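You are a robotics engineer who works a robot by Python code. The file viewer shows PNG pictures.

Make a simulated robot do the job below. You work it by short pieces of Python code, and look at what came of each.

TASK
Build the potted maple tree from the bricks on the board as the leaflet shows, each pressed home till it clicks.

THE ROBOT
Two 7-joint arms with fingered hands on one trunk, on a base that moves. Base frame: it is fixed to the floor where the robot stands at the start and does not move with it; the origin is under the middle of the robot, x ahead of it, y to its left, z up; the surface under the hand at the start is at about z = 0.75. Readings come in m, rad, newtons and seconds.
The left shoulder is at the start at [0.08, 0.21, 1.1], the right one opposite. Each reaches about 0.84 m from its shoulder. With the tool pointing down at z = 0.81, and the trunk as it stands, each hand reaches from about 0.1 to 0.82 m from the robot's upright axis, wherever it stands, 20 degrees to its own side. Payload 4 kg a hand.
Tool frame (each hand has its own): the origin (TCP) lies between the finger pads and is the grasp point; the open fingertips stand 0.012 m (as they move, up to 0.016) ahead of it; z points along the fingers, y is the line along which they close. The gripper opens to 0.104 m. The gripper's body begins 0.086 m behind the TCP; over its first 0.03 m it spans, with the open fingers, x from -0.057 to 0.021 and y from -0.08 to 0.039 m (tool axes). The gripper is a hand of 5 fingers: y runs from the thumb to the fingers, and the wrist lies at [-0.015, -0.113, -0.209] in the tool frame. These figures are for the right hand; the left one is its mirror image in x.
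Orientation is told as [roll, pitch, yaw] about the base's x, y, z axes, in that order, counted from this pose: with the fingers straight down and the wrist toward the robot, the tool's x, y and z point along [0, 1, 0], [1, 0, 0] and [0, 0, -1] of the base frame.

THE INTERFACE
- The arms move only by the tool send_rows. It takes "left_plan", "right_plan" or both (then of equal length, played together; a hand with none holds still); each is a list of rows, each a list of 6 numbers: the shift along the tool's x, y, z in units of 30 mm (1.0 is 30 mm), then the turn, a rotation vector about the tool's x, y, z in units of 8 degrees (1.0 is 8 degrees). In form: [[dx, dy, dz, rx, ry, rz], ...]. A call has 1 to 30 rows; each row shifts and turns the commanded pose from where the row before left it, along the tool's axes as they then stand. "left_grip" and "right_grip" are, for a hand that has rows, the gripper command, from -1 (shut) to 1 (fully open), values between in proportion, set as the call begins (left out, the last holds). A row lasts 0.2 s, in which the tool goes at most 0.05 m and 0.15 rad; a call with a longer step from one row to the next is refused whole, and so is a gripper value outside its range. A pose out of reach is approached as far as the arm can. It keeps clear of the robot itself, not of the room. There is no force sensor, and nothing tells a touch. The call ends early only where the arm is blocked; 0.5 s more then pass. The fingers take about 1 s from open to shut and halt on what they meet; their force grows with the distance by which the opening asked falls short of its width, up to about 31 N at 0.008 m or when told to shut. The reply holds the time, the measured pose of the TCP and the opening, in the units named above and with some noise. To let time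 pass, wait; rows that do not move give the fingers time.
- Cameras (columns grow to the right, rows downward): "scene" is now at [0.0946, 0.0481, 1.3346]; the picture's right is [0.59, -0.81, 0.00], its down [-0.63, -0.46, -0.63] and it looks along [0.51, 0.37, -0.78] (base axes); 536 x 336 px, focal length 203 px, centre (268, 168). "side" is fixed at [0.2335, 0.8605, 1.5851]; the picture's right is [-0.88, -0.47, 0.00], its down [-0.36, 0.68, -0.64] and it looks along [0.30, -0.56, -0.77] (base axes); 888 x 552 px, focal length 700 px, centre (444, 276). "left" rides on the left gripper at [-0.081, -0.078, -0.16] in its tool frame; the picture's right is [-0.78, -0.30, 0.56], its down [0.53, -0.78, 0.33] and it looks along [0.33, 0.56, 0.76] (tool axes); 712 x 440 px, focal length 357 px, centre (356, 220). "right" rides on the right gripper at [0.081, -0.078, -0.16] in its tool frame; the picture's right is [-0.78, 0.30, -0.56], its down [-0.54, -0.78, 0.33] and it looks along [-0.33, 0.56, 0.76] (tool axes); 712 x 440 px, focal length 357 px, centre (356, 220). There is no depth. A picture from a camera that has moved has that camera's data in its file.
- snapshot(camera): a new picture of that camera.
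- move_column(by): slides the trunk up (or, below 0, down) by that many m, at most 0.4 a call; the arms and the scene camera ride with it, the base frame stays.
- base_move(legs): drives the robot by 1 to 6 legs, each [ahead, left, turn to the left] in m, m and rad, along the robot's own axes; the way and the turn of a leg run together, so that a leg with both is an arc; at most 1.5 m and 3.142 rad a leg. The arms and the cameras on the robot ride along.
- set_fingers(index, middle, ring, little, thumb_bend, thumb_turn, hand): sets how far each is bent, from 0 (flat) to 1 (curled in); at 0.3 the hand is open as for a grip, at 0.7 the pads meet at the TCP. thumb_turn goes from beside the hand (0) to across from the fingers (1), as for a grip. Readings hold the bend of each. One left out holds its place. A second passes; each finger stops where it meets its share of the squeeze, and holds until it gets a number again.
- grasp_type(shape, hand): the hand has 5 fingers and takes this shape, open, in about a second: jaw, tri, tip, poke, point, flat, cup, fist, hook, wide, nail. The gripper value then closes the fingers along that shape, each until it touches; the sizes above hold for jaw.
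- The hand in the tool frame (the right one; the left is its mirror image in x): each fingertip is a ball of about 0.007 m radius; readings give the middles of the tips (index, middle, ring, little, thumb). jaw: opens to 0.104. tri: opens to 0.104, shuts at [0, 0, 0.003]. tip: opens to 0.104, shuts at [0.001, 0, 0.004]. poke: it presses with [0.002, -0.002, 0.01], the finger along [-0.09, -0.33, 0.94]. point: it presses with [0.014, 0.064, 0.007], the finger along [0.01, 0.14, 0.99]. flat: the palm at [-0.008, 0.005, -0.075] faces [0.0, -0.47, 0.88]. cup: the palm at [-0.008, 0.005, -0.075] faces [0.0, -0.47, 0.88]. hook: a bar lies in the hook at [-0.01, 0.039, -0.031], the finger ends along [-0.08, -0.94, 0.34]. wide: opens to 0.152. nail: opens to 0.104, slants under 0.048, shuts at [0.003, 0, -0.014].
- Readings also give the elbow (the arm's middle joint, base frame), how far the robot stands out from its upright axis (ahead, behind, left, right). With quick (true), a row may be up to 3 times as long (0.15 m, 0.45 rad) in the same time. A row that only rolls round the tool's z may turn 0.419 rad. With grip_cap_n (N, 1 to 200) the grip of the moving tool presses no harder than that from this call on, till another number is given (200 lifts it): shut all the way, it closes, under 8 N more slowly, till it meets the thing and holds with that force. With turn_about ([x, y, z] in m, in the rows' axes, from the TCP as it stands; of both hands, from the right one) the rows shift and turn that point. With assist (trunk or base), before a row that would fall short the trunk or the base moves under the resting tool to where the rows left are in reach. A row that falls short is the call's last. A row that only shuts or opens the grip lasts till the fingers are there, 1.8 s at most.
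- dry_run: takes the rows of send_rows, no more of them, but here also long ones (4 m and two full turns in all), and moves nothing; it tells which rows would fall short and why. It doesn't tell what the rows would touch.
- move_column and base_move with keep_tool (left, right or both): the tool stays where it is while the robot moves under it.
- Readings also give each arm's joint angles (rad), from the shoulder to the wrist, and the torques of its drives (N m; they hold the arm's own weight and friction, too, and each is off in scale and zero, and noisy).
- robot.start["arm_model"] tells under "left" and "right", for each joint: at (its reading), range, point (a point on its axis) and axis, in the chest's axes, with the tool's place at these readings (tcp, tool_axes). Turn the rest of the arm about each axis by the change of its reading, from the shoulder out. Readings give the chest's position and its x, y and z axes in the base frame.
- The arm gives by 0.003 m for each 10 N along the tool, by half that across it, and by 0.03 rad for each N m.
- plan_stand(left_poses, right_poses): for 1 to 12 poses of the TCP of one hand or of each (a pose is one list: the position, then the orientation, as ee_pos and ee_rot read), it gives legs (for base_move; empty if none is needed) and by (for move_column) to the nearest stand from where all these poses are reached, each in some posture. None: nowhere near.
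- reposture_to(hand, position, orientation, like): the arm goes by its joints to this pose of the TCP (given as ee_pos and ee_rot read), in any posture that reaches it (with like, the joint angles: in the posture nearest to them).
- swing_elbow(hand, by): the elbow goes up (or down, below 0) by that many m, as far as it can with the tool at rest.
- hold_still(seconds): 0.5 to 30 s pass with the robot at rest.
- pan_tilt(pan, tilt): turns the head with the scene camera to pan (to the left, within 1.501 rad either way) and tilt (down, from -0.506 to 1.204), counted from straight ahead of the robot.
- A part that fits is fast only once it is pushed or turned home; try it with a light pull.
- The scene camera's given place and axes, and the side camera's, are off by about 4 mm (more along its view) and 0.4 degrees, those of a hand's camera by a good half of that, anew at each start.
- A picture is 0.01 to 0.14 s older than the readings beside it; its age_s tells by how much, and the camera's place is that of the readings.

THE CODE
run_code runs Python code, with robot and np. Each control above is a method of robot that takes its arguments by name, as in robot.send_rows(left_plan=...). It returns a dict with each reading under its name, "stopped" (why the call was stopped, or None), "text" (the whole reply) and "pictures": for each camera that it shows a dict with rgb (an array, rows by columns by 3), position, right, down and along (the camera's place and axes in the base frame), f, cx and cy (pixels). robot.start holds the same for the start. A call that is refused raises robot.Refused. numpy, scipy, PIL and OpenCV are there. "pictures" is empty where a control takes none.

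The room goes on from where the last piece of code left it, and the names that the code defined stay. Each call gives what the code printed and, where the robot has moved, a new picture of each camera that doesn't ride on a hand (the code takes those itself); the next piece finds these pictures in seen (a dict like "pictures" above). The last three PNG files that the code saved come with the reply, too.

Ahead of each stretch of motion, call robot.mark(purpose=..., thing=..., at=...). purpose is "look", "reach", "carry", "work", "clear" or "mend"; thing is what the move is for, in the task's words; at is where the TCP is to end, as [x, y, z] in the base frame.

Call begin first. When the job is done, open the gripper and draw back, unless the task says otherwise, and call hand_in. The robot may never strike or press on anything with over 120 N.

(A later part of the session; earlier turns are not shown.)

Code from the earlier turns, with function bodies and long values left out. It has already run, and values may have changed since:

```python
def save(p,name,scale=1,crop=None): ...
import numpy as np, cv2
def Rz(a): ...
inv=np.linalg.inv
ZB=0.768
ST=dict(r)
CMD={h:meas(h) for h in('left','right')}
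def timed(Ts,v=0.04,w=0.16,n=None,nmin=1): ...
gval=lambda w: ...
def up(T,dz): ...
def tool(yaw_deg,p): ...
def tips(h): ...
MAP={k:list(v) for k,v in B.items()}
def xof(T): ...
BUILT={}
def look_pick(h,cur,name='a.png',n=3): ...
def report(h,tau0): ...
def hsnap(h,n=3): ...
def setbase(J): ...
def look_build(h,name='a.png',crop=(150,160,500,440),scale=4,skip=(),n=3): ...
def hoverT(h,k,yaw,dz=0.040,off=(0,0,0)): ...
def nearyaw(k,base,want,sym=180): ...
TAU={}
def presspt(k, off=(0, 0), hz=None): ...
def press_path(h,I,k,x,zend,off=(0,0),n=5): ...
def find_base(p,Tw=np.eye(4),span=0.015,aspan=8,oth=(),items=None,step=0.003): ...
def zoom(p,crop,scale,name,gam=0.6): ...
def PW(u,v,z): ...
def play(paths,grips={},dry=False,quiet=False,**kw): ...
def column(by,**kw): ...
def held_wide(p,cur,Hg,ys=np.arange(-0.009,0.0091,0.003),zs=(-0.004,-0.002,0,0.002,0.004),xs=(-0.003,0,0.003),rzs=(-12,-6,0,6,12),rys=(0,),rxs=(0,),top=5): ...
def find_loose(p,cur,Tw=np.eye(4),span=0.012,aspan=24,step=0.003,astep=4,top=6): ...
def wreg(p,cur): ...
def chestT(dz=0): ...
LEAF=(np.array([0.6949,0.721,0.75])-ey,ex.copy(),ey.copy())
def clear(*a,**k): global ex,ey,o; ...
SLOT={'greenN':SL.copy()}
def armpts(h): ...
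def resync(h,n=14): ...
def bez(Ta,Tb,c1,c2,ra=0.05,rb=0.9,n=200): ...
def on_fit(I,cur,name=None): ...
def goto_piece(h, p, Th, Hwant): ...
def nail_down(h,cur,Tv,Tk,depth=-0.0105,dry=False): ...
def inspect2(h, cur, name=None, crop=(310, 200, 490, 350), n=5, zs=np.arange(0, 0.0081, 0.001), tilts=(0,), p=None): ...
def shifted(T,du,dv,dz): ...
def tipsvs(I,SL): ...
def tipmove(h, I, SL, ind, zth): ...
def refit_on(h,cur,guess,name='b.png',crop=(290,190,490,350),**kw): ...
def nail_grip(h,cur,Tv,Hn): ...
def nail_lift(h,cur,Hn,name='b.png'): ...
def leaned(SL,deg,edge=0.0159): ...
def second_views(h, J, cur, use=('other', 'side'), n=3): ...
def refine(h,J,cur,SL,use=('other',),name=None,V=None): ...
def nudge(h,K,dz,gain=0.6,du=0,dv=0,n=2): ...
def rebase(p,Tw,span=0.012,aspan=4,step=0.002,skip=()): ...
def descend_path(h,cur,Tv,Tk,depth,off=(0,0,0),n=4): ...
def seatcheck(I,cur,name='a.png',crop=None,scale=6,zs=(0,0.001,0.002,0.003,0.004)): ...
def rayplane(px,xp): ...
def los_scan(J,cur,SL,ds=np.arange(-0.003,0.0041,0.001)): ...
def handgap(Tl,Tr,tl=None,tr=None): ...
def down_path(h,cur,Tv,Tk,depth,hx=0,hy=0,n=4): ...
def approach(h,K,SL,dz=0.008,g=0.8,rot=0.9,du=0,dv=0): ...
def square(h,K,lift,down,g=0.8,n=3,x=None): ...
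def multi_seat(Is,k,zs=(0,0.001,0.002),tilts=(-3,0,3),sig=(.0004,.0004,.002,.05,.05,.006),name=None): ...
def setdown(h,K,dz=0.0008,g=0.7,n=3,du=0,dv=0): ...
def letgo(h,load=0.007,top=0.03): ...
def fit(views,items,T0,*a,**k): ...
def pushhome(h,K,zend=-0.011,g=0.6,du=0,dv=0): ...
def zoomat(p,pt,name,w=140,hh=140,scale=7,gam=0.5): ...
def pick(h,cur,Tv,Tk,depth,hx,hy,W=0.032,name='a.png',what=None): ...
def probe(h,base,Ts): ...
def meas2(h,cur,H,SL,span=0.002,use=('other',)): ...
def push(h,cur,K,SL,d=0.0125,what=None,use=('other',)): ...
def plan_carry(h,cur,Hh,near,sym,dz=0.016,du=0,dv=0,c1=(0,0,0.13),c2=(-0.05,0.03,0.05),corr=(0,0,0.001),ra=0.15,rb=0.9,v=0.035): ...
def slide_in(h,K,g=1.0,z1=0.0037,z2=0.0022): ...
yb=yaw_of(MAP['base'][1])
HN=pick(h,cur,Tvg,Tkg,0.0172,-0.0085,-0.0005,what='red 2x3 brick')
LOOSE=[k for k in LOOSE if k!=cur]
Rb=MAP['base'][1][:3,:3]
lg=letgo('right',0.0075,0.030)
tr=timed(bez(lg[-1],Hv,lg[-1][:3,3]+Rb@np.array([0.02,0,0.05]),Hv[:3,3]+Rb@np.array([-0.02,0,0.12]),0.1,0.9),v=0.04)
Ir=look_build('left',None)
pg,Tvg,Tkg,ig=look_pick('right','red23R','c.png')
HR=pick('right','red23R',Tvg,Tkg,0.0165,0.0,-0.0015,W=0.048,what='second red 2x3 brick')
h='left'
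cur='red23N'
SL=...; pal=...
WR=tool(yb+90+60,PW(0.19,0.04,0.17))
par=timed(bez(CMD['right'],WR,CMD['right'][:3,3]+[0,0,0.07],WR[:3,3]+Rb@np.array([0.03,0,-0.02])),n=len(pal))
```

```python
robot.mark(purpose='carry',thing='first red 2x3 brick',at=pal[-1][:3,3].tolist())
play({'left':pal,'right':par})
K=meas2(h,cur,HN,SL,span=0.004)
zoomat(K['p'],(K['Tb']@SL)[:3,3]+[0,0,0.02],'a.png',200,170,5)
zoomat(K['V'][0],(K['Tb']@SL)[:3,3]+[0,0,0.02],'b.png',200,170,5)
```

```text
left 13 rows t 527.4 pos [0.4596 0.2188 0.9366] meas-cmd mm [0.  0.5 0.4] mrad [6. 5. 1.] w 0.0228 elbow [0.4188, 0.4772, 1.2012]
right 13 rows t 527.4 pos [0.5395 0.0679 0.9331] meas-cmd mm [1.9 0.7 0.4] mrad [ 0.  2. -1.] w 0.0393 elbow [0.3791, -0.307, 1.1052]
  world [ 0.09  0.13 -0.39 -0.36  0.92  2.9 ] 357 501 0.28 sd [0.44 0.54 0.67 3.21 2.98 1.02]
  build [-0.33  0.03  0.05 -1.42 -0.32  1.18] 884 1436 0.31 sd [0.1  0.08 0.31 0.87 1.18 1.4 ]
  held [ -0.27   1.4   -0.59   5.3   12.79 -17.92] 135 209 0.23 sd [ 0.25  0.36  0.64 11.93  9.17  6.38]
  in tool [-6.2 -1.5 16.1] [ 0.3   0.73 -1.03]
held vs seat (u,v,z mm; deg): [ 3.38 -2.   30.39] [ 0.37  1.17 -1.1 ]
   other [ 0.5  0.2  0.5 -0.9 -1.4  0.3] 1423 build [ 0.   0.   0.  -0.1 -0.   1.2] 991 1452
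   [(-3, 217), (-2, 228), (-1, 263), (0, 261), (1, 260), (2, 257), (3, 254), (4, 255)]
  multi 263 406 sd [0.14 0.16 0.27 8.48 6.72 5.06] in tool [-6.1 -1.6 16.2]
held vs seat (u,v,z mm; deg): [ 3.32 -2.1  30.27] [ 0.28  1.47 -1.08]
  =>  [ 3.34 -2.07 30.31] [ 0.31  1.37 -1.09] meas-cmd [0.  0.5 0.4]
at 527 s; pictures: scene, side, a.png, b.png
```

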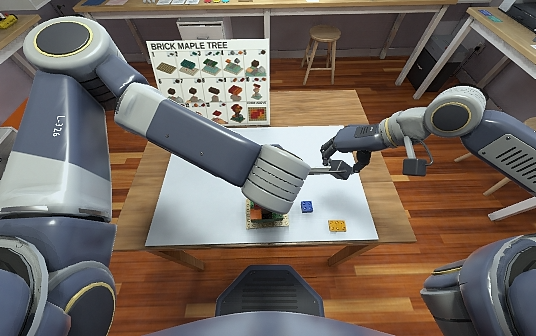

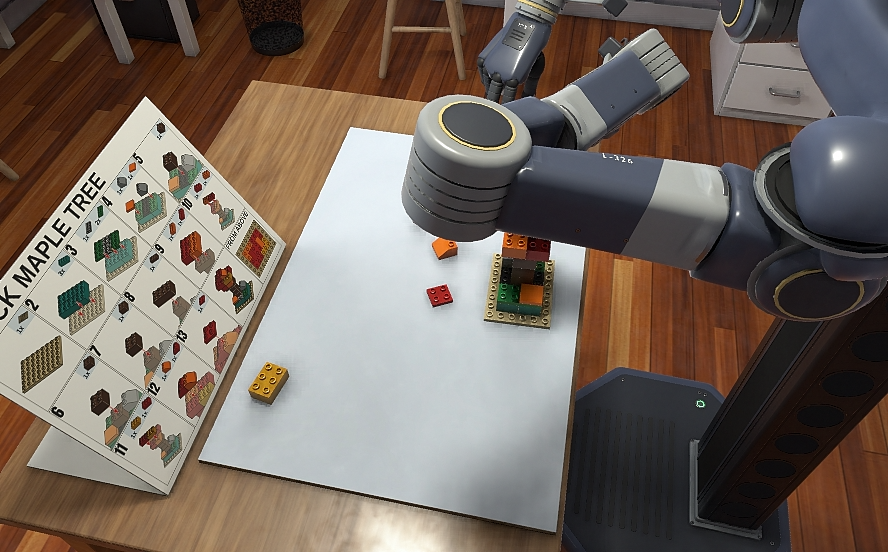

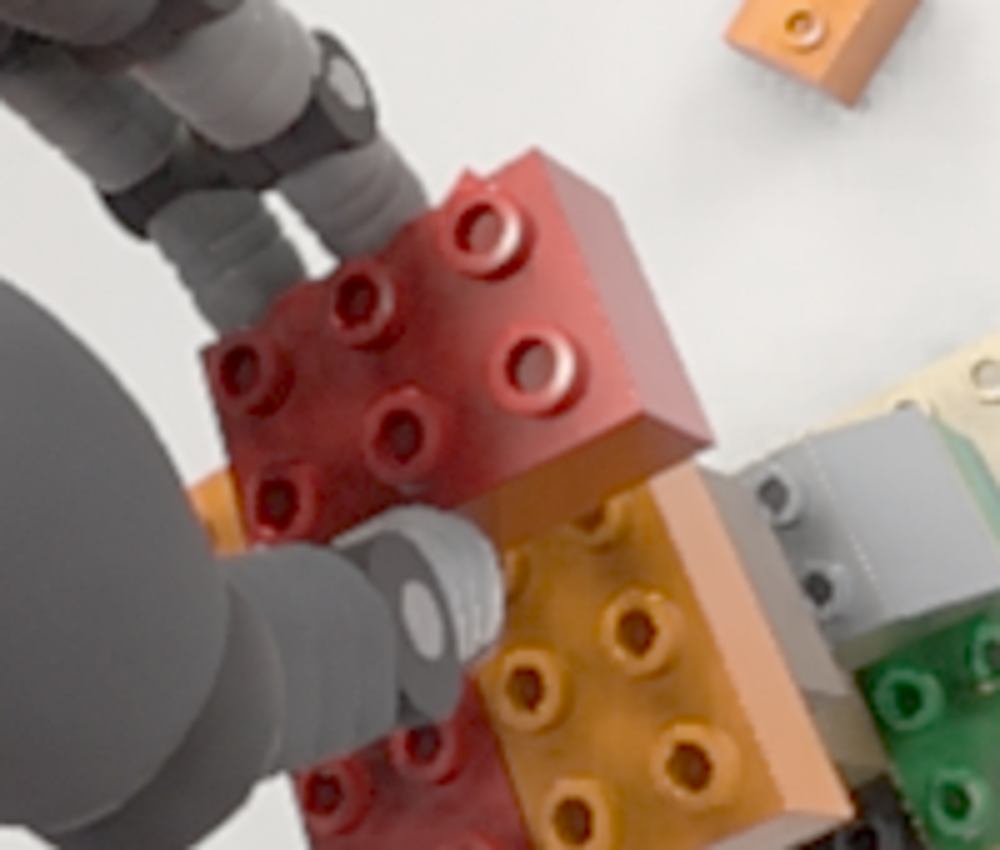

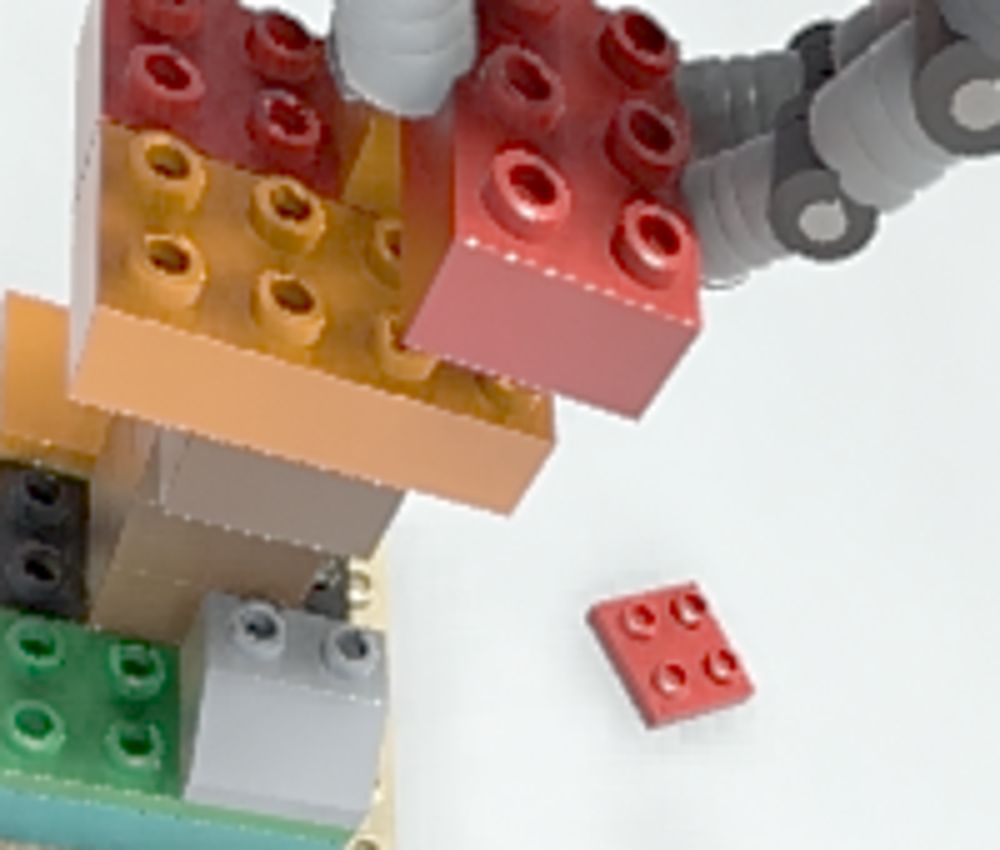

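```python
pa=approach(h,K,SL,dz=0.0065,g=0.8,rot=0.8,du=0.0028)
robot.mark(purpose='carry',thing='first red 2x3 brick',at=pa[-1][:3,3].tolist())
play({h:pa}); TAU[h]=ST[h+'_joint torques']
K=meas2(h,cur,K['H'],SL)
```

```text
left 3 rows t 528.3 pos [0.4611 0.2194 0.913 ] meas-cmd mm [ 0.3 -0.2  0.7] mrad [7. 3. 3.] w 0.0229 elbow [0.4224, 0.4788, 1.1856]
  world [-1.18 -0.8  -0.97 -1.83  1.41  0.75] 368 515 0.27 sd [0.36 0.46 0.59 3.19 2.82 0.98]
  build [-0.29  0.08 -0.12 -0.54 -0.5   0.65] 838 1350 0.3 sd [0.09 0.07 0.29 0.84 1.22 1.29]
  held [ 0.4   0.24  0.04  4.06 -1.18 23.6 ] 138 209 0.23 sd [ 0.25  0.37  0.72 10.95  9.2   6.32]
  in tool [-6.6 -1.3 16.2] [ 0.23 -0.07  1.35]
held vs seat (u,v,z mm; deg): [ 3.75 -0.54  6.84] [0.3  0.2  1.27]
   other [ 0.6  0.1  0.6 -0.4 -0.3 -0. ] 1361 build [ 0.   0.1 -0.  -0.1  0.1  1.3] 934 1377
   [(-3, 257), (-2, 282), (-1, 283), (0, 281), (1, 282), (2, 279), (3, 282), (4, 188)]
  multi 283 440 sd [0.14 0.16 0.26 8.29 6.36 5.03] in tool [-6.6 -1.4 16. ]
held vs seat (u,v,z mm; deg): [ 3.77 -0.68  6.99] [0.21 0.41 1.31]
  =>  [ 3.77 -0.63  6.94] [0.24 0.34 1.3 ] meas-cmd [ 0.3 -0.2  0.7]
at 528 s; pictures: scene, side
```

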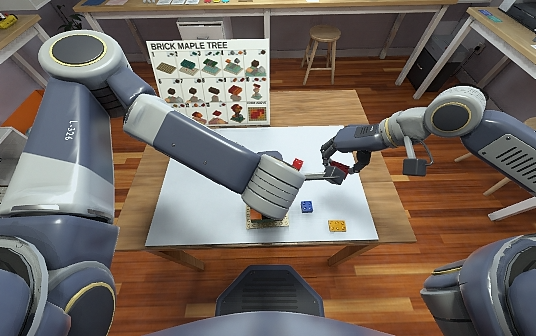

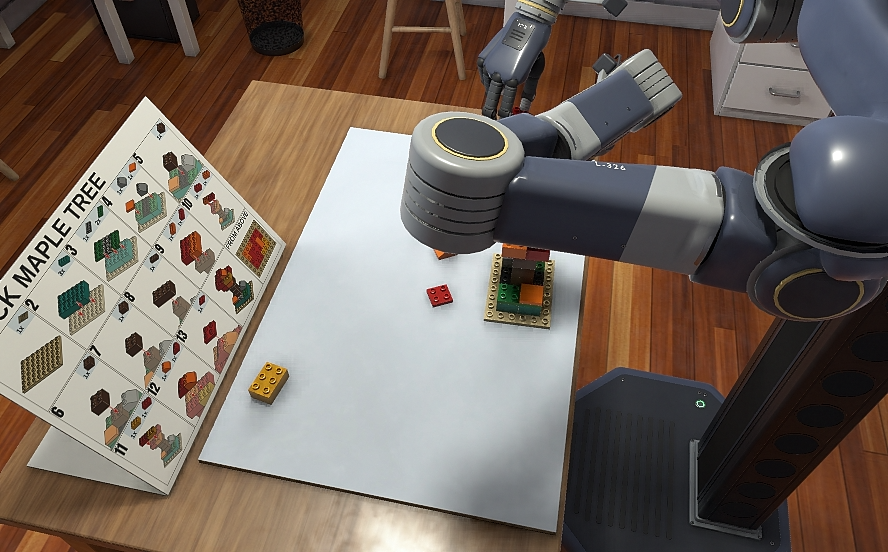

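```python
K=meas2(h,cur,K['H'],SL)
```

```text
  world [-1.18 -0.81 -0.93 -1.77  1.45  0.74] 367 514 0.27 sd [0.36 0.46 0.59 3.19 2.83 0.98]
  build [-0.29  0.08 -0.14 -0.52 -0.46  0.74] 836 1349 0.3 sd [0.09 0.07 0.29 0.84 1.23 1.3 ]
  held [-0.04  0.09 -0.08  1.6  -3.33 -0.05] 137 209 0.23 sd [ 0.24  0.38  0.72 11.07  9.2   6.34]
  in tool [-6.6 -1.3 16.1] [ 0.09 -0.19 -0.  ]
held vs seat (u,v,z mm; deg): [ 3.77 -0.57  6.9 ] [0.31 0.22 1.3 ]
   other [ 0.6  0.1  0.6 -0.4 -0.3 -0.1] 1362 build [ 0.   0.1 -0.  -0.1  0.1  1.3] 933 1377
   [(-3, 256), (-2, 279), (-1, 283), (0, 285), (1, 283), (2, 282), (3, 282), (4, 192)]
  multi 285 441 sd [0.14 0.16 0.26 8.23 6.34 4.99] in tool [-6.5 -1.4 16.1]
held vs seat (u,v,z mm; deg): [ 3.73 -0.61  6.86] [0.22 0.37 1.27]
  =>  [ 3.74 -0.6   6.88] [0.25 0.32 1.28] meas-cmd [ 0.3 -0.2  0.7]
at 528 s; pictures: none, as the robot has not moved
```

```python
pa=slide_in(h,K,0.95)
robot.mark(purpose='carry',thing='first red 2x3 brick',at=pa[-1][:3,3].tolist())
play({h:pa})
K=meas2(h,cur,K['H'],SL); report(h,TAU[h])
```

```text
left 5 rows t 529.7 pos [0.4604 0.222  0.9108] meas-cmd mm [ 0.1 -1.1  3.2] mrad [ 5.  1. -2.] w 0.0234 elbow [0.4173, 0.4869, 1.1875]
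  world [-0.88 -1.27  0.75 -0.82  1.42  0.45] 369 508 0.26 sd [0.34 0.45 0.59 3.13 2.78 0.98]
  build [-0.25  0.03 -0.07 -0.58  1.69  1.72] 816 1342 0.3 sd [0.09 0.07 0.28 0.84 1.2  1.33]
  held [ 0.19  0.12  0.31 -3.63  3.48 13.18] 145 211 0.23 sd [ 0.24  0.37  0.7  10.95  9.03  6.18]
  in tool [-6.7 -1.3 15.8] [-0.21  0.2   0.76]
held vs seat (u,v,z mm; deg): [0.81 0.23 3.95] [0.1  0.5  0.47]
   other [ 0.5  0.2  0.5 -0.8 -0.9 -0.2] 1352 build [ 0.   0.1  0.  -0.1 -0.   1.2] 925 1374
   [(-3, 291), (-2, 291), (-1, 292), (0, 294), (1, 292), (2, 291), (3, 290), (4, 191)]
  multi 294 445 sd [0.13 0.15 0.25 8.04 6.44 4.91] in tool [-6.7 -1.4 15.5]
held vs seat (u,v,z mm; deg): [0.86 0.07 4.25] [0.05 0.63 0.45]
  =>  [0.84 0.13 4.15] [0.07 0.59 0.46] meas-cmd [ 0.1 -1.1  3.2]
 w 0.0234 tips [[-9.0, 19.9, 4.8], [7.7, 19.1, 2.7], [-1.1, -22.6, 2.0]] F tool [-0.5  0.7 -5. ]
at 530 s; pictures: scene, side
```

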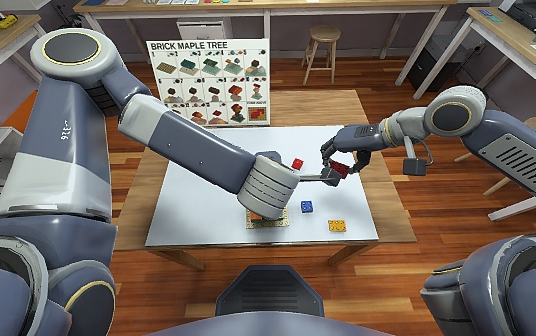

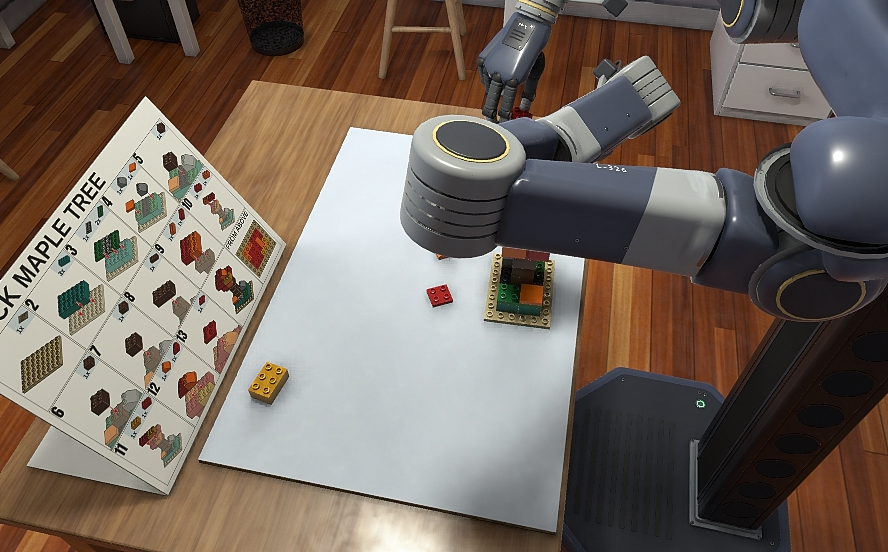

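```python
T1=CMD[h].copy();T1[:3,3]+=Rb@np.array([-0.0005,0,0]);T1[:3,:3]=Rz(np.radians(-0.25))@T1[:3,:3]
pa=[up(T1,d) for d in (0.0015,0.0027,0.0033,0.0033,0.0018,0.0003)]
robot.mark(purpose='carry',thing='first red 2x3 brick',at=pa[-1][:3,3].tolist())
play({h:pa})
K=meas2(h,cur,K['H'],SL); report(h,TAU[h])
```

```text
left 6 rows t 531.2 pos [0.4609 0.2243 0.911 ] meas-cmd mm [0.7 0.7 3.1] mrad [6. 2. 4.] w 0.0233 elbow [0.4152, 0.4878, 1.1881]
  world [ 0.68 -0.26 -1.17 -0.73  2.16  0.88] 367 509 0.25 sd [0.34 0.45 0.58 3.14 2.78 0.97]
  build [-0.29  0.07 -0.1  -1.12  2.56  1.93] 826 1351 0.3 sd [0.09 0.07 0.28 0.81 1.17 1.32]
  held [ -0.4   -0.01  -0.06  -8.9   -6.86 -32.3 ] 139 207 0.23 sd [ 0.23  0.39  0.69 11.67  8.95  6.36]
  in tool [-6.4 -1.5 15.6] [-0.51 -0.39 -1.85]
held vs seat (u,v,z mm; deg): [-0.13  0.99  4.04] [-0.48  0.16 -1.36]
   other [ 0.4  0.4  0.4 -0.7 -1.4 -0.5] 1367 build [-0.   0.1 -0.  -0.1 -0.   0.9] 952 1380
   [(-3, 285), (-2, 291), (-1, 290), (0, 291), (1, 290), (2, 288), (3, 289), (4, 279)]
  multi 291 445 sd [0.14 0.16 0.26 8.66 6.51 5.17] in tool [-6.5 -1.8 15.1]
held vs seat (u,v,z mm; deg): [-0.05  0.75  4.47] [-0.65  0.47 -1.34]
  =>  [-0.08  0.83  4.33] [-0.6   0.37 -1.35] meas-cmd [0.7 0.7 3.1]
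 w 0.0233 tips [[-9.0, 19.9, 4.8], [8.9, 18.7, 4.3], [-0.3, -22.2, 3.3]] F tool [-1.3  1.1 -4.1]
at 531 s; pictures: scene, side
```

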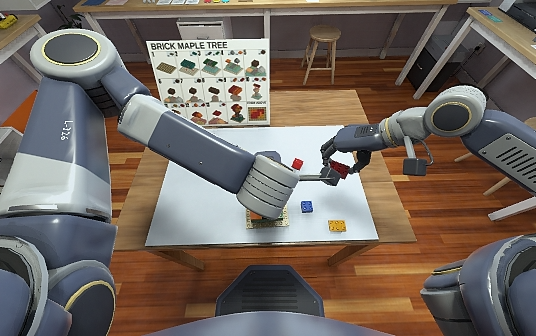

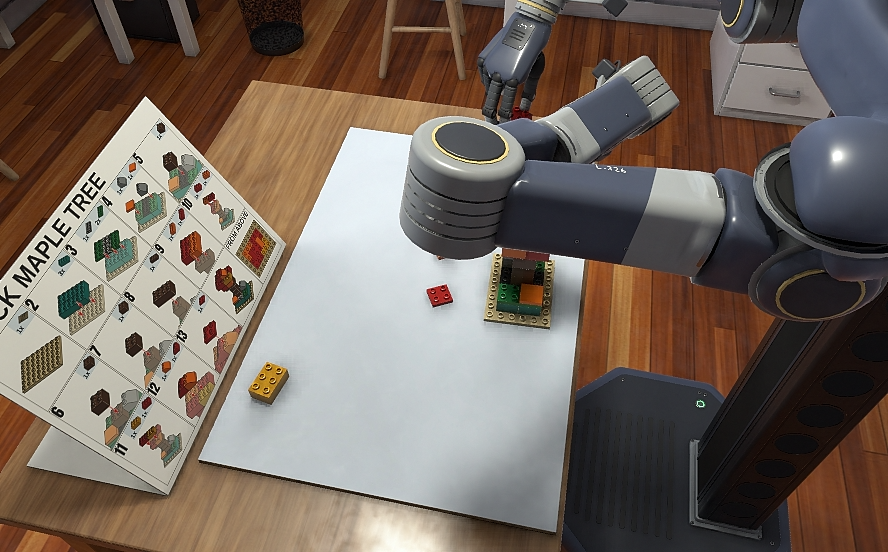

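```python
c=K['Th'][:3,3];Tt=K['p']['tool']
def moved(du,dv,dyaw):
    T1=CMD[h].copy();Rn=Rz(np.radians(dyaw));T1[:3,:3]=Rn@T1[:3,:3];T1[:3,3]+=Rb@np.array([du,dv,0])+(Rn-np.eye(3))@(Tt[:3,3]-c);return T1
pa=[up(moved(0,-0.0003,0.2),0.0015),up(moved(0,-0.0007,0.5),0.0024),up(moved(0,-0.0010,0.7),0.0026),up(moved(0,-0.0010,0.7),0.0014),up(moved(0,-0.0010,0.7),0.0002)]
robot.mark(purpose='carry',thing='first red 2x3 brick',at=pa[-1][:3,3].tolist())
play({h:pa})
K=meas2(h,cur,K['H'],SL); report(h,TAU[h])
```

```text
left 5 rows t 532.4 pos [0.4599 0.2243 0.9096] meas-cmd mm [0.7 1.  1.5] mrad [8. 2. 0.] w 0.0234 elbow [0.4183, 0.4842, 1.1869]
  world [-0.84 -0.91 -0.95 -1.47  2.66  2.01] 385 523 0.25 sd [0.33 0.44 0.57 3.13 2.73 0.95]
  build [-0.22 -0.02 -0.13 -0.01  0.75  1.55] 834 1346 0.29 sd [0.09 0.07 0.28 0.79 1.17 1.24]
  held [  0.17   0.36  -0.36  13.41 -17.19  11.1 ] 137 205 0.22 sd [ 0.25  0.39  0.71 11.01  9.    6.3 ]
  in tool [-6.9 -1.3 15.5] [ 0.77 -0.98  0.64]
held vs seat (u,v,z mm; deg): [-0.37  0.02  3.49] [ 0.01 -0.44 -0.06]
   other [ 0.6  0.3  0.5 -0.5 -0.5 -0.6] 1377 build [ 0.   0.1 -0.  -0.1  0.   0.8] 968 1382
   [(-3, 270), (-2, 285), (-1, 292), (0, 289), (1, 287), (2, 285), (3, 284), (4, 276)]
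  multi 292 434 sd [0.14 0.15 0.25 8.09 6.32 5.01] in tool [-6.9 -1.3 15.4]
held vs seat (u,v,z mm; deg): [-0.39 -0.03  3.58] [-0.06 -0.17 -0.03]
  =>  [-0.38 -0.01  3.55] [-0.04 -0.26 -0.04] meas-cmd [0.7 1.  1.5]
 w 0.0234 tips [[-9.0, 19.9, 4.8], [8.9, 18.7, 4.3], [-0.9, -21.4, 2.8]] F tool [-0.9  1.2 -2.6]
at 532 s; pictures: scene, side
```

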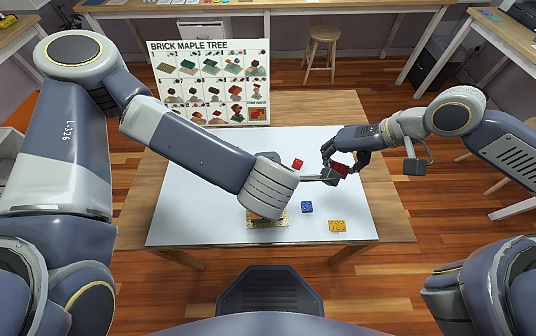

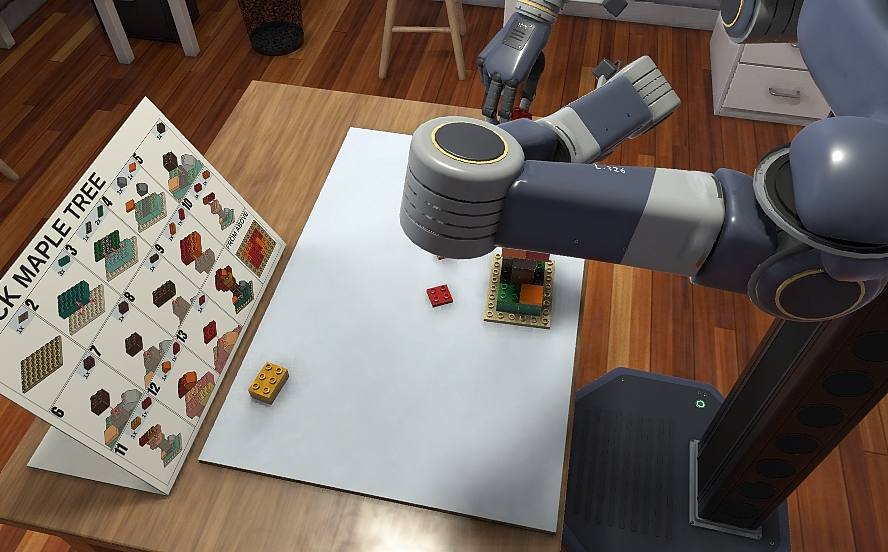

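```python
K2=push(h,cur,K,SL,d=0.012,what='first red 2x3 brick')
```

```text
left 4 rows t 533.6 pos [0.4605 0.2221 0.9048] meas-cmd mm [ 1.3 -1.2  8.7] mrad [ 3. -5. -1.] w 0.0239 elbow [0.4141, 0.4855, 1.1822]
F [ 1.2  0.2 17.7] w 0.0239
  world [-0.54 -0.32  0.37 -0.58  1.72  0.64] 388 521 0.27 sd [0.32 0.43 0.56 3.13 2.71 0.96]
  build [ 0.01 -0.05 -0.15 -2.37  3.09  0.65] 810 1333 0.31 sd [0.09 0.07 0.28 0.85 1.21 1.29]
  held [-0.31  0.05 -0.84 -6.22 12.8   6.62] 136 205 0.25 sd [ 0.27  0.42  0.8  10.87  9.38  6.51]
  in tool [-6.4 -1.4 14.3] [-0.36  0.73  0.38]
held vs seat (u,v,z mm; deg): [-0.21  0.21 -0.08] [0.01 0.16 0.18]
   other [-0.7  0.7 -0.6 -0.3  1.8 -0.2] 1343 build [ 0.   0.1 -0.  -0.   0.   0.9] 914 1351
   [(-3, 281), (-2, 287), (-1, 289), (0, 291), (1, 288), (2, 285), (3, 278), (4, 264)]
  multi 291 431 sd [0.14 0.16 0.26 8.16 6.65 5.14] in tool [-6.3 -1.4 14.3]
held vs seat (u,v,z mm; deg): [-0.26  0.2  -0.11] [-0.05  0.33  0.23]
  =>  [-0.25  0.21 -0.1 ] [-0.03  0.28  0.21] meas-cmd [ 1.3 -1.2  8.7]
at 534 s; pictures: scene, side, a.png, b.png
```

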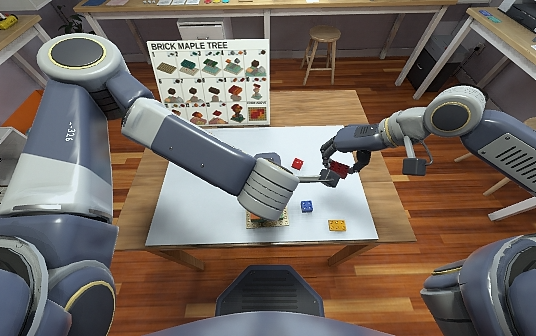

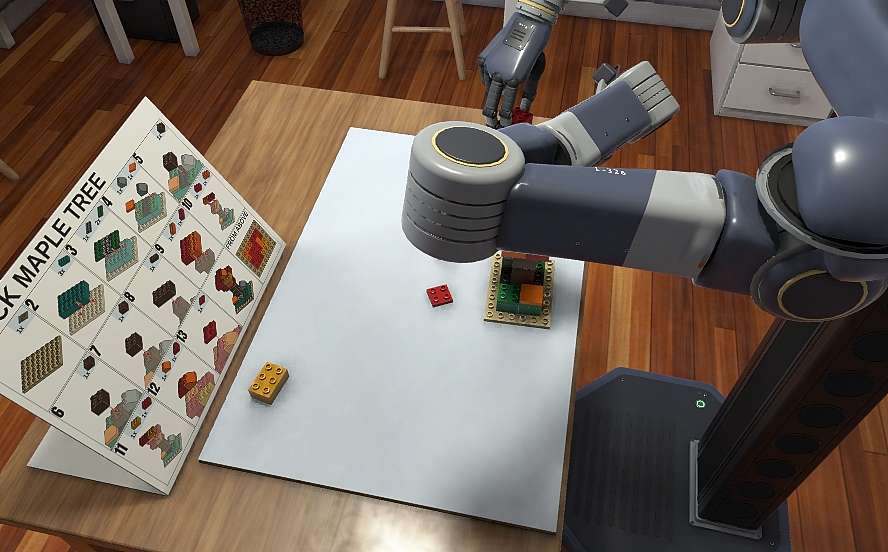

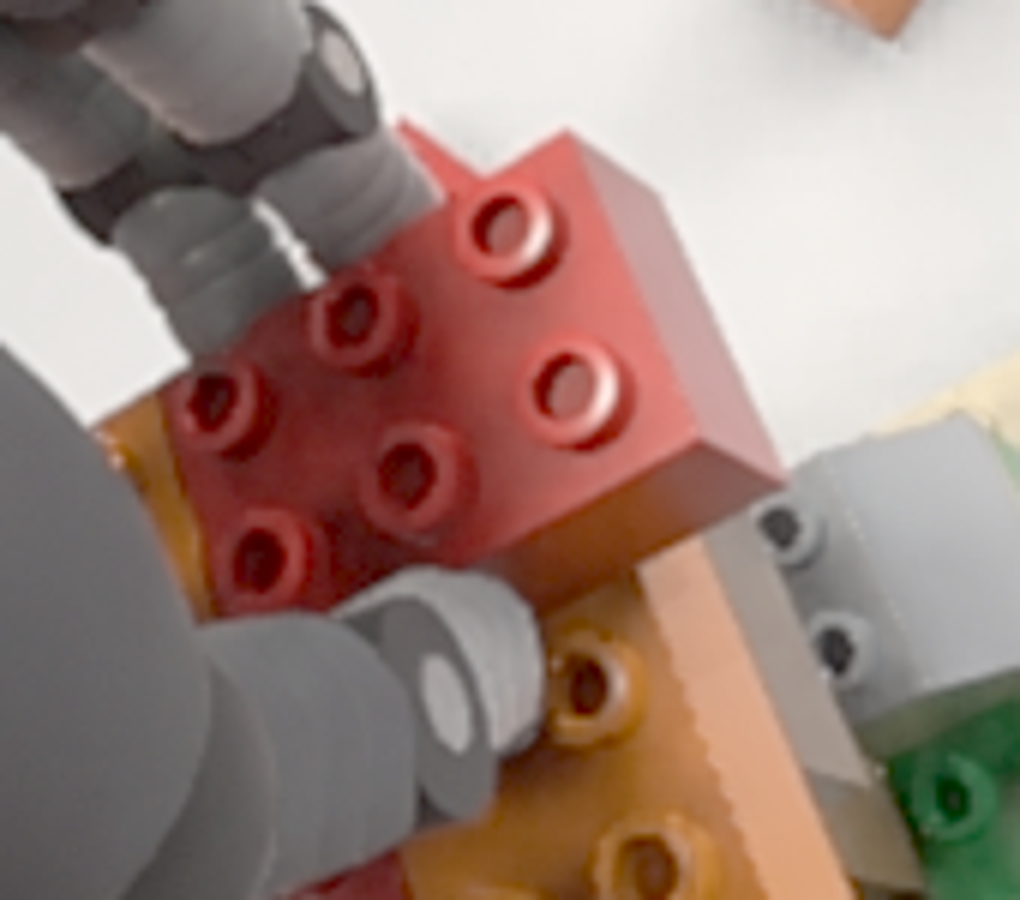

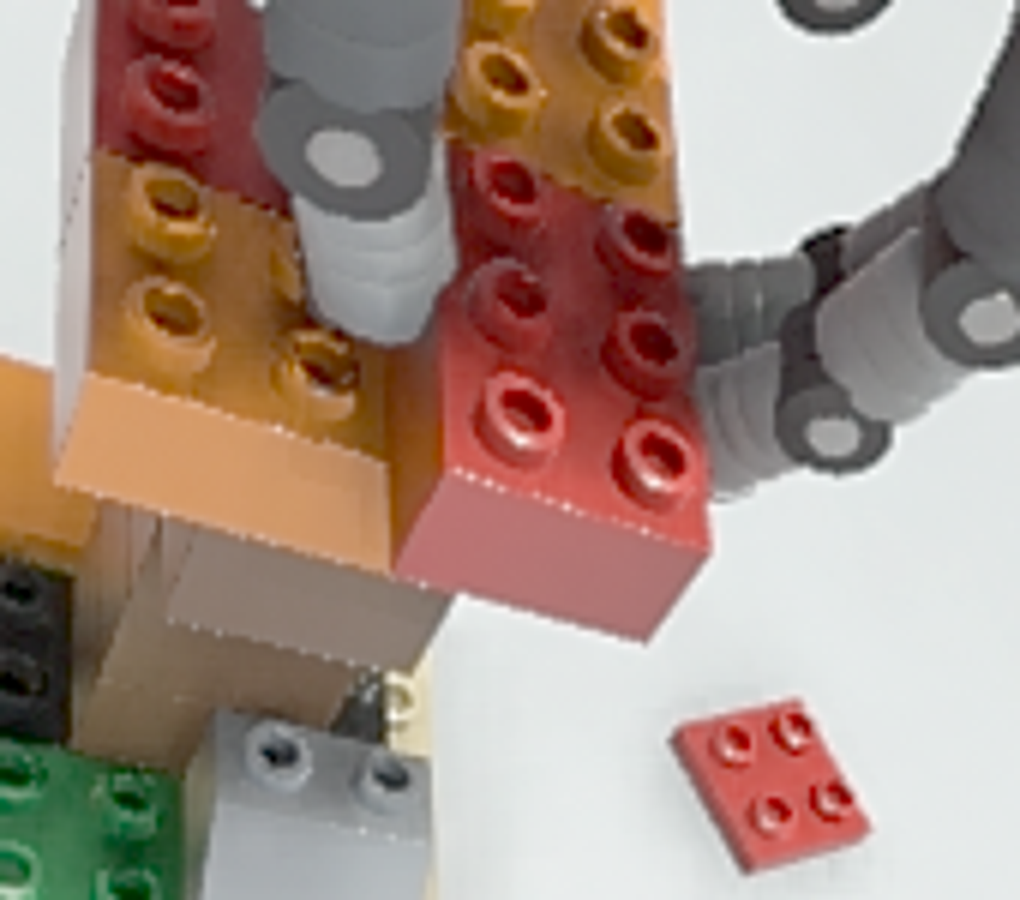

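```python
setbase(K2);BUILT[cur]=SL.copy();Rb=MAP['base'][1][:3,:3]
lg=letgo('left',0.008,0.030)
yw=nearyaw('yelF',90,yb+90-12.6,180);print('psi',yw-yb-90)
Hv=hoverT('left','yelF',yw,0.048)
tr=timed(bez(lg[-1],Hv,lg[-1][:3,3]+Rb@np.array([-0.03,0.03,0.04]),Hv[:3,3]+Rb@np.array([0.02,-0.05,0.10]),0.1,0.9),v=0.04)
print(len(tr),clear('left',tr),handgap(tr,[CMD['right']]*len(tr)))
dn=[up(Hv,-0.031)];print(clear('left',dn,skip=('yelF',)))
play({'left':lg+tr+dn},dry=True)
print(np.round(inv(MAP['base'][1])@Hv,3)); print(LEAF)
```

```text
psi -13.350996575993435
13 [(10.9, 'yelF', 12.0), (16.3, 'red23N', 0.0), (18.4, 'or23', 0.25), (35.5, 'or24', 0.0)] (66, 0, [-85.0, -85.0, -168.0, 32.0], [85.0, -85.0, -168.0, 32.0])
[(48.2, 'leaflet', 0.0), (180.7, 'or23', 0.0), (186.2, 'redpl', 0.0), (192.3, 'red24', 0.0)]
19 rows every row is in reach
left fingertips at the last pose, as now bent (base frame): [[0.686, 0.536, 0.775], [0.685, 0.551, 0.776], [0.66, 0.566, 0.844], [0.658, 0.577, 0.849], [0.646, 0.538, 0.776]]
[[-0.973  0.23   0.    -0.214]
 [ 0.23   0.973  0.     0.318]
 [ 0.     0.    -1.     0.045]
 [ 0.     0.     0.     1.   ]]
(array([0.8406, 0.7672, 1.01  ]), array([ 0.1145, -0.4078,  0.0055]), array([-0.1457, -0.0462, -0.26  ]))
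at 534 s; pictures: scene, side
```

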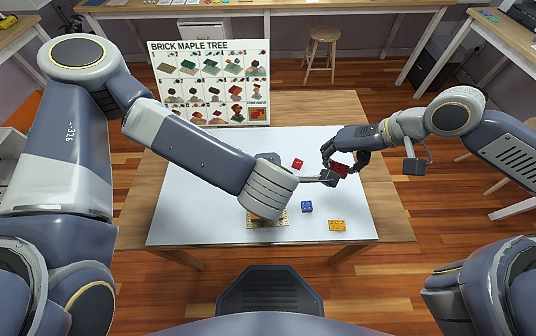

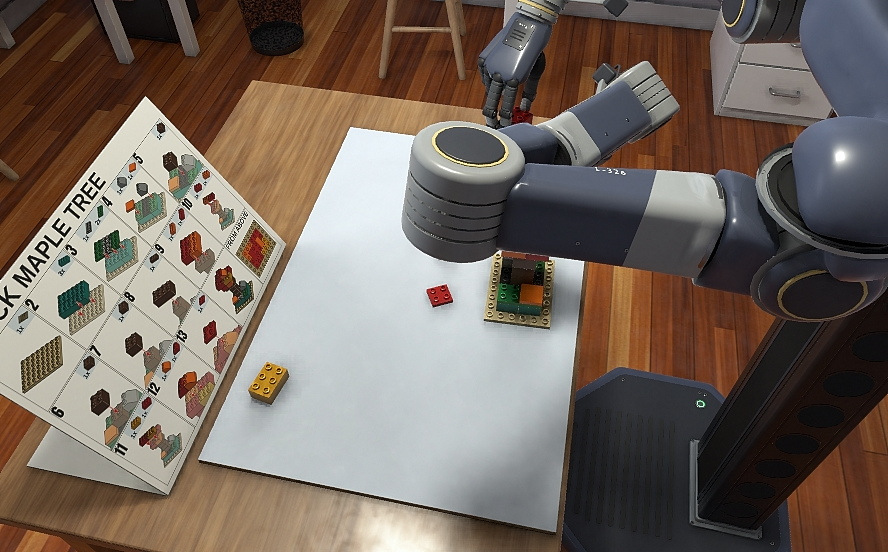

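```python
robot.mark(purpose='clear',thing='first red 2x3 brick',at=lg[-1][:3,3].tolist())
play({'left':lg},{'left':gval(0.046)})
robot.mark(purpose='reach',thing='yellow 2x3 brick',at=tr[-1][:3,3].tolist())
play({'left':tr},{'left':gval(0.052)})
Ir=look_build('right',None);multi_seat([Ir],'red23N',zs=(0,0.001),tilts=(-2,2))
zoomat(Ir['p'],(Ir['Tb']@SLOT['red23N'])[:3,3],'b.png',170,150,6)
pg,Tvg,Tkg,ig=look_pick('left','yelF','c.png')
```

```text
left 5 rows t 535.2 pos [0.4589 0.2248 0.9352] meas-cmd mm [-0.3  1.5  1.1] mrad [ 9.  5. -2.] w 0.0462 elbow [0.4142, 0.4881, 1.1984]
left 13 rows t 539.1 pos [0.6668 0.5416 0.8098] meas-cmd mm [0.  1.4 2. ] mrad [5. 2. 1.] w 0.0509 elbow [0.2815, 0.6326, 1.1169]
  world [-1.   0.2  0.1  1.7  1.  -0.5] 713 build [ 0.4 -0.2  0.1 -1.5 -0.3  1.7] 1373 1960
   red23N (179, [-0.08, -0.02, 0.27], [-0.1, 0.4, 0.1]) of 252
   red23N (178, [-0.08, -0.03, 0.32], [-0.0, 0.5, 0.0]) of 252
   red23N (177, [-0.1, -0.08, 0.28], [-0.3, 0.5, 0.1]) of 252
world [0. 0. 0. 0. 0. 0.] 0 1 9.0
brick [ 2.06 -0.93 -0.02 -0.13  0.06  0.29] 167 235 0.26 sd [0.13 0.12 0.19 1.96 1.97 5.28]
vis-cmd [-0.4 -1.4  2.2] [4.5 3.4 0.2] brick in tool [ 1.7  0.6 47.3]
at 539 s; pictures: scene, side, b.png, c.png
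```

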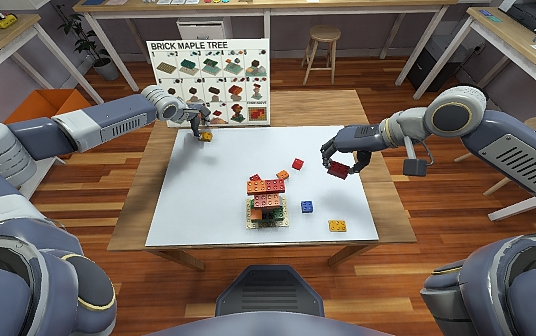

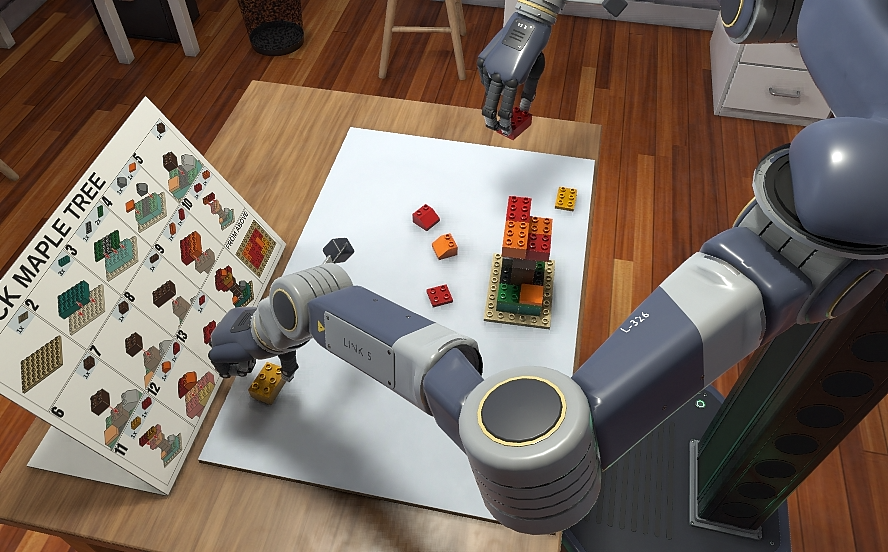

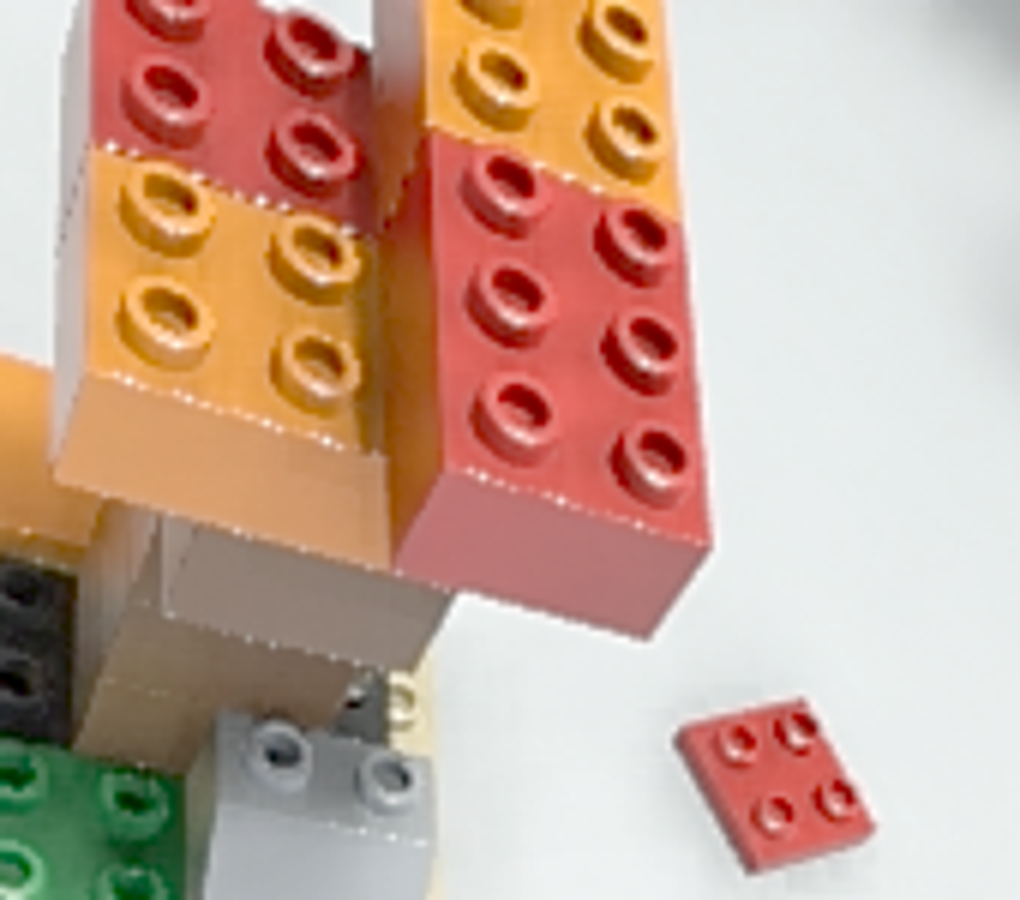

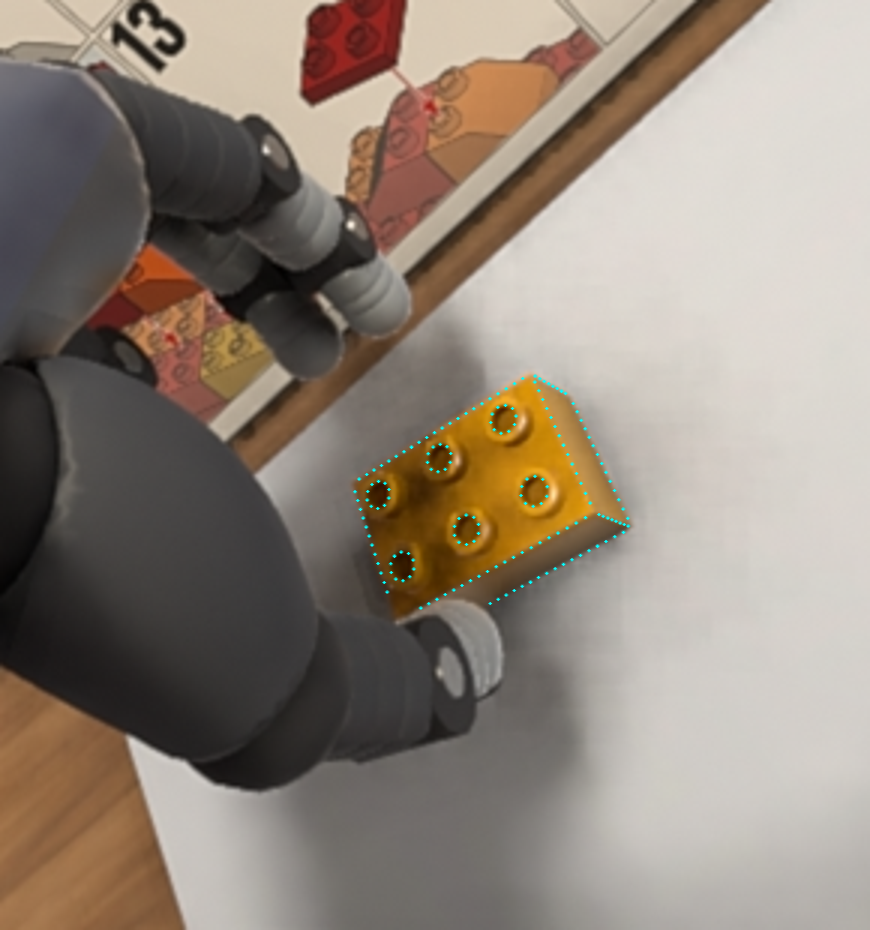

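```python
robot.mark(purpose='reach',thing='yellow 2x3 brick',at=np.r_[Tkg[:2,3],ZB+0.0175].tolist())
HY=pick('left','yelF',Tvg,Tkg,0.0175,-0.001,-0.0015,W=0.032,what='yellow 2x3 brick')
save(hsnap('left',3),'l.png',2)
```

```text
[(37.3, 'leaflet', 3.0), (184.5, 'or23', 3.0), (189.8, 'redpl', 3.0), (196.3, 'red24', 3.0)]
left 4 rows t 540.1 pos [0.6681 0.5453 0.78  ] meas-cmd mm [-0.3  2.   2. ] mrad [ 0.  6. -2.] w 0.0509 elbow [0.2798, 0.6286, 1.0958]
left 2 rows t 541.6 pos [0.6681 0.5453 0.7805] meas-cmd mm [-0.3  2.   2.5] mrad [ 2.  4. -2.] w 0.027 elbow [0.284, 0.6289, 1.0943]
 w 0.027 tips [[-7.5, 20.0, 3.6], [8.6, 19.6, 4.0], [0.7, -21.9, 3.0]] F tool [ 0.1  0.4 -0. ]
 in tool [-2.2 -0.5 17.6] over board -0.7 tilt [ 0.4 -0.7] 127 200 tcp over board 16.9
left 4 rows t 543.1 pos [0.6667 0.5452 0.7989] meas-cmd mm [-1.7  1.9  2.9] mrad [ 2.  4. -2.] w 0.0224 elbow [0.2795, 0.633, 1.1096]
 w 0.0224 tips [[-9.2, 19.6, 4.2], [8.4, 19.9, 4.2], [1.0, -21.1, 3.0]] F tool [ 0.2 -0.3 -1. ]
 in tool [-2.6 -1.  17.8] over board 17.5 tilt [ 0.8 -0.9] 128 198 tcp over board 35.3
at 543 s; pictures: scene, side, a.png, l.png
```

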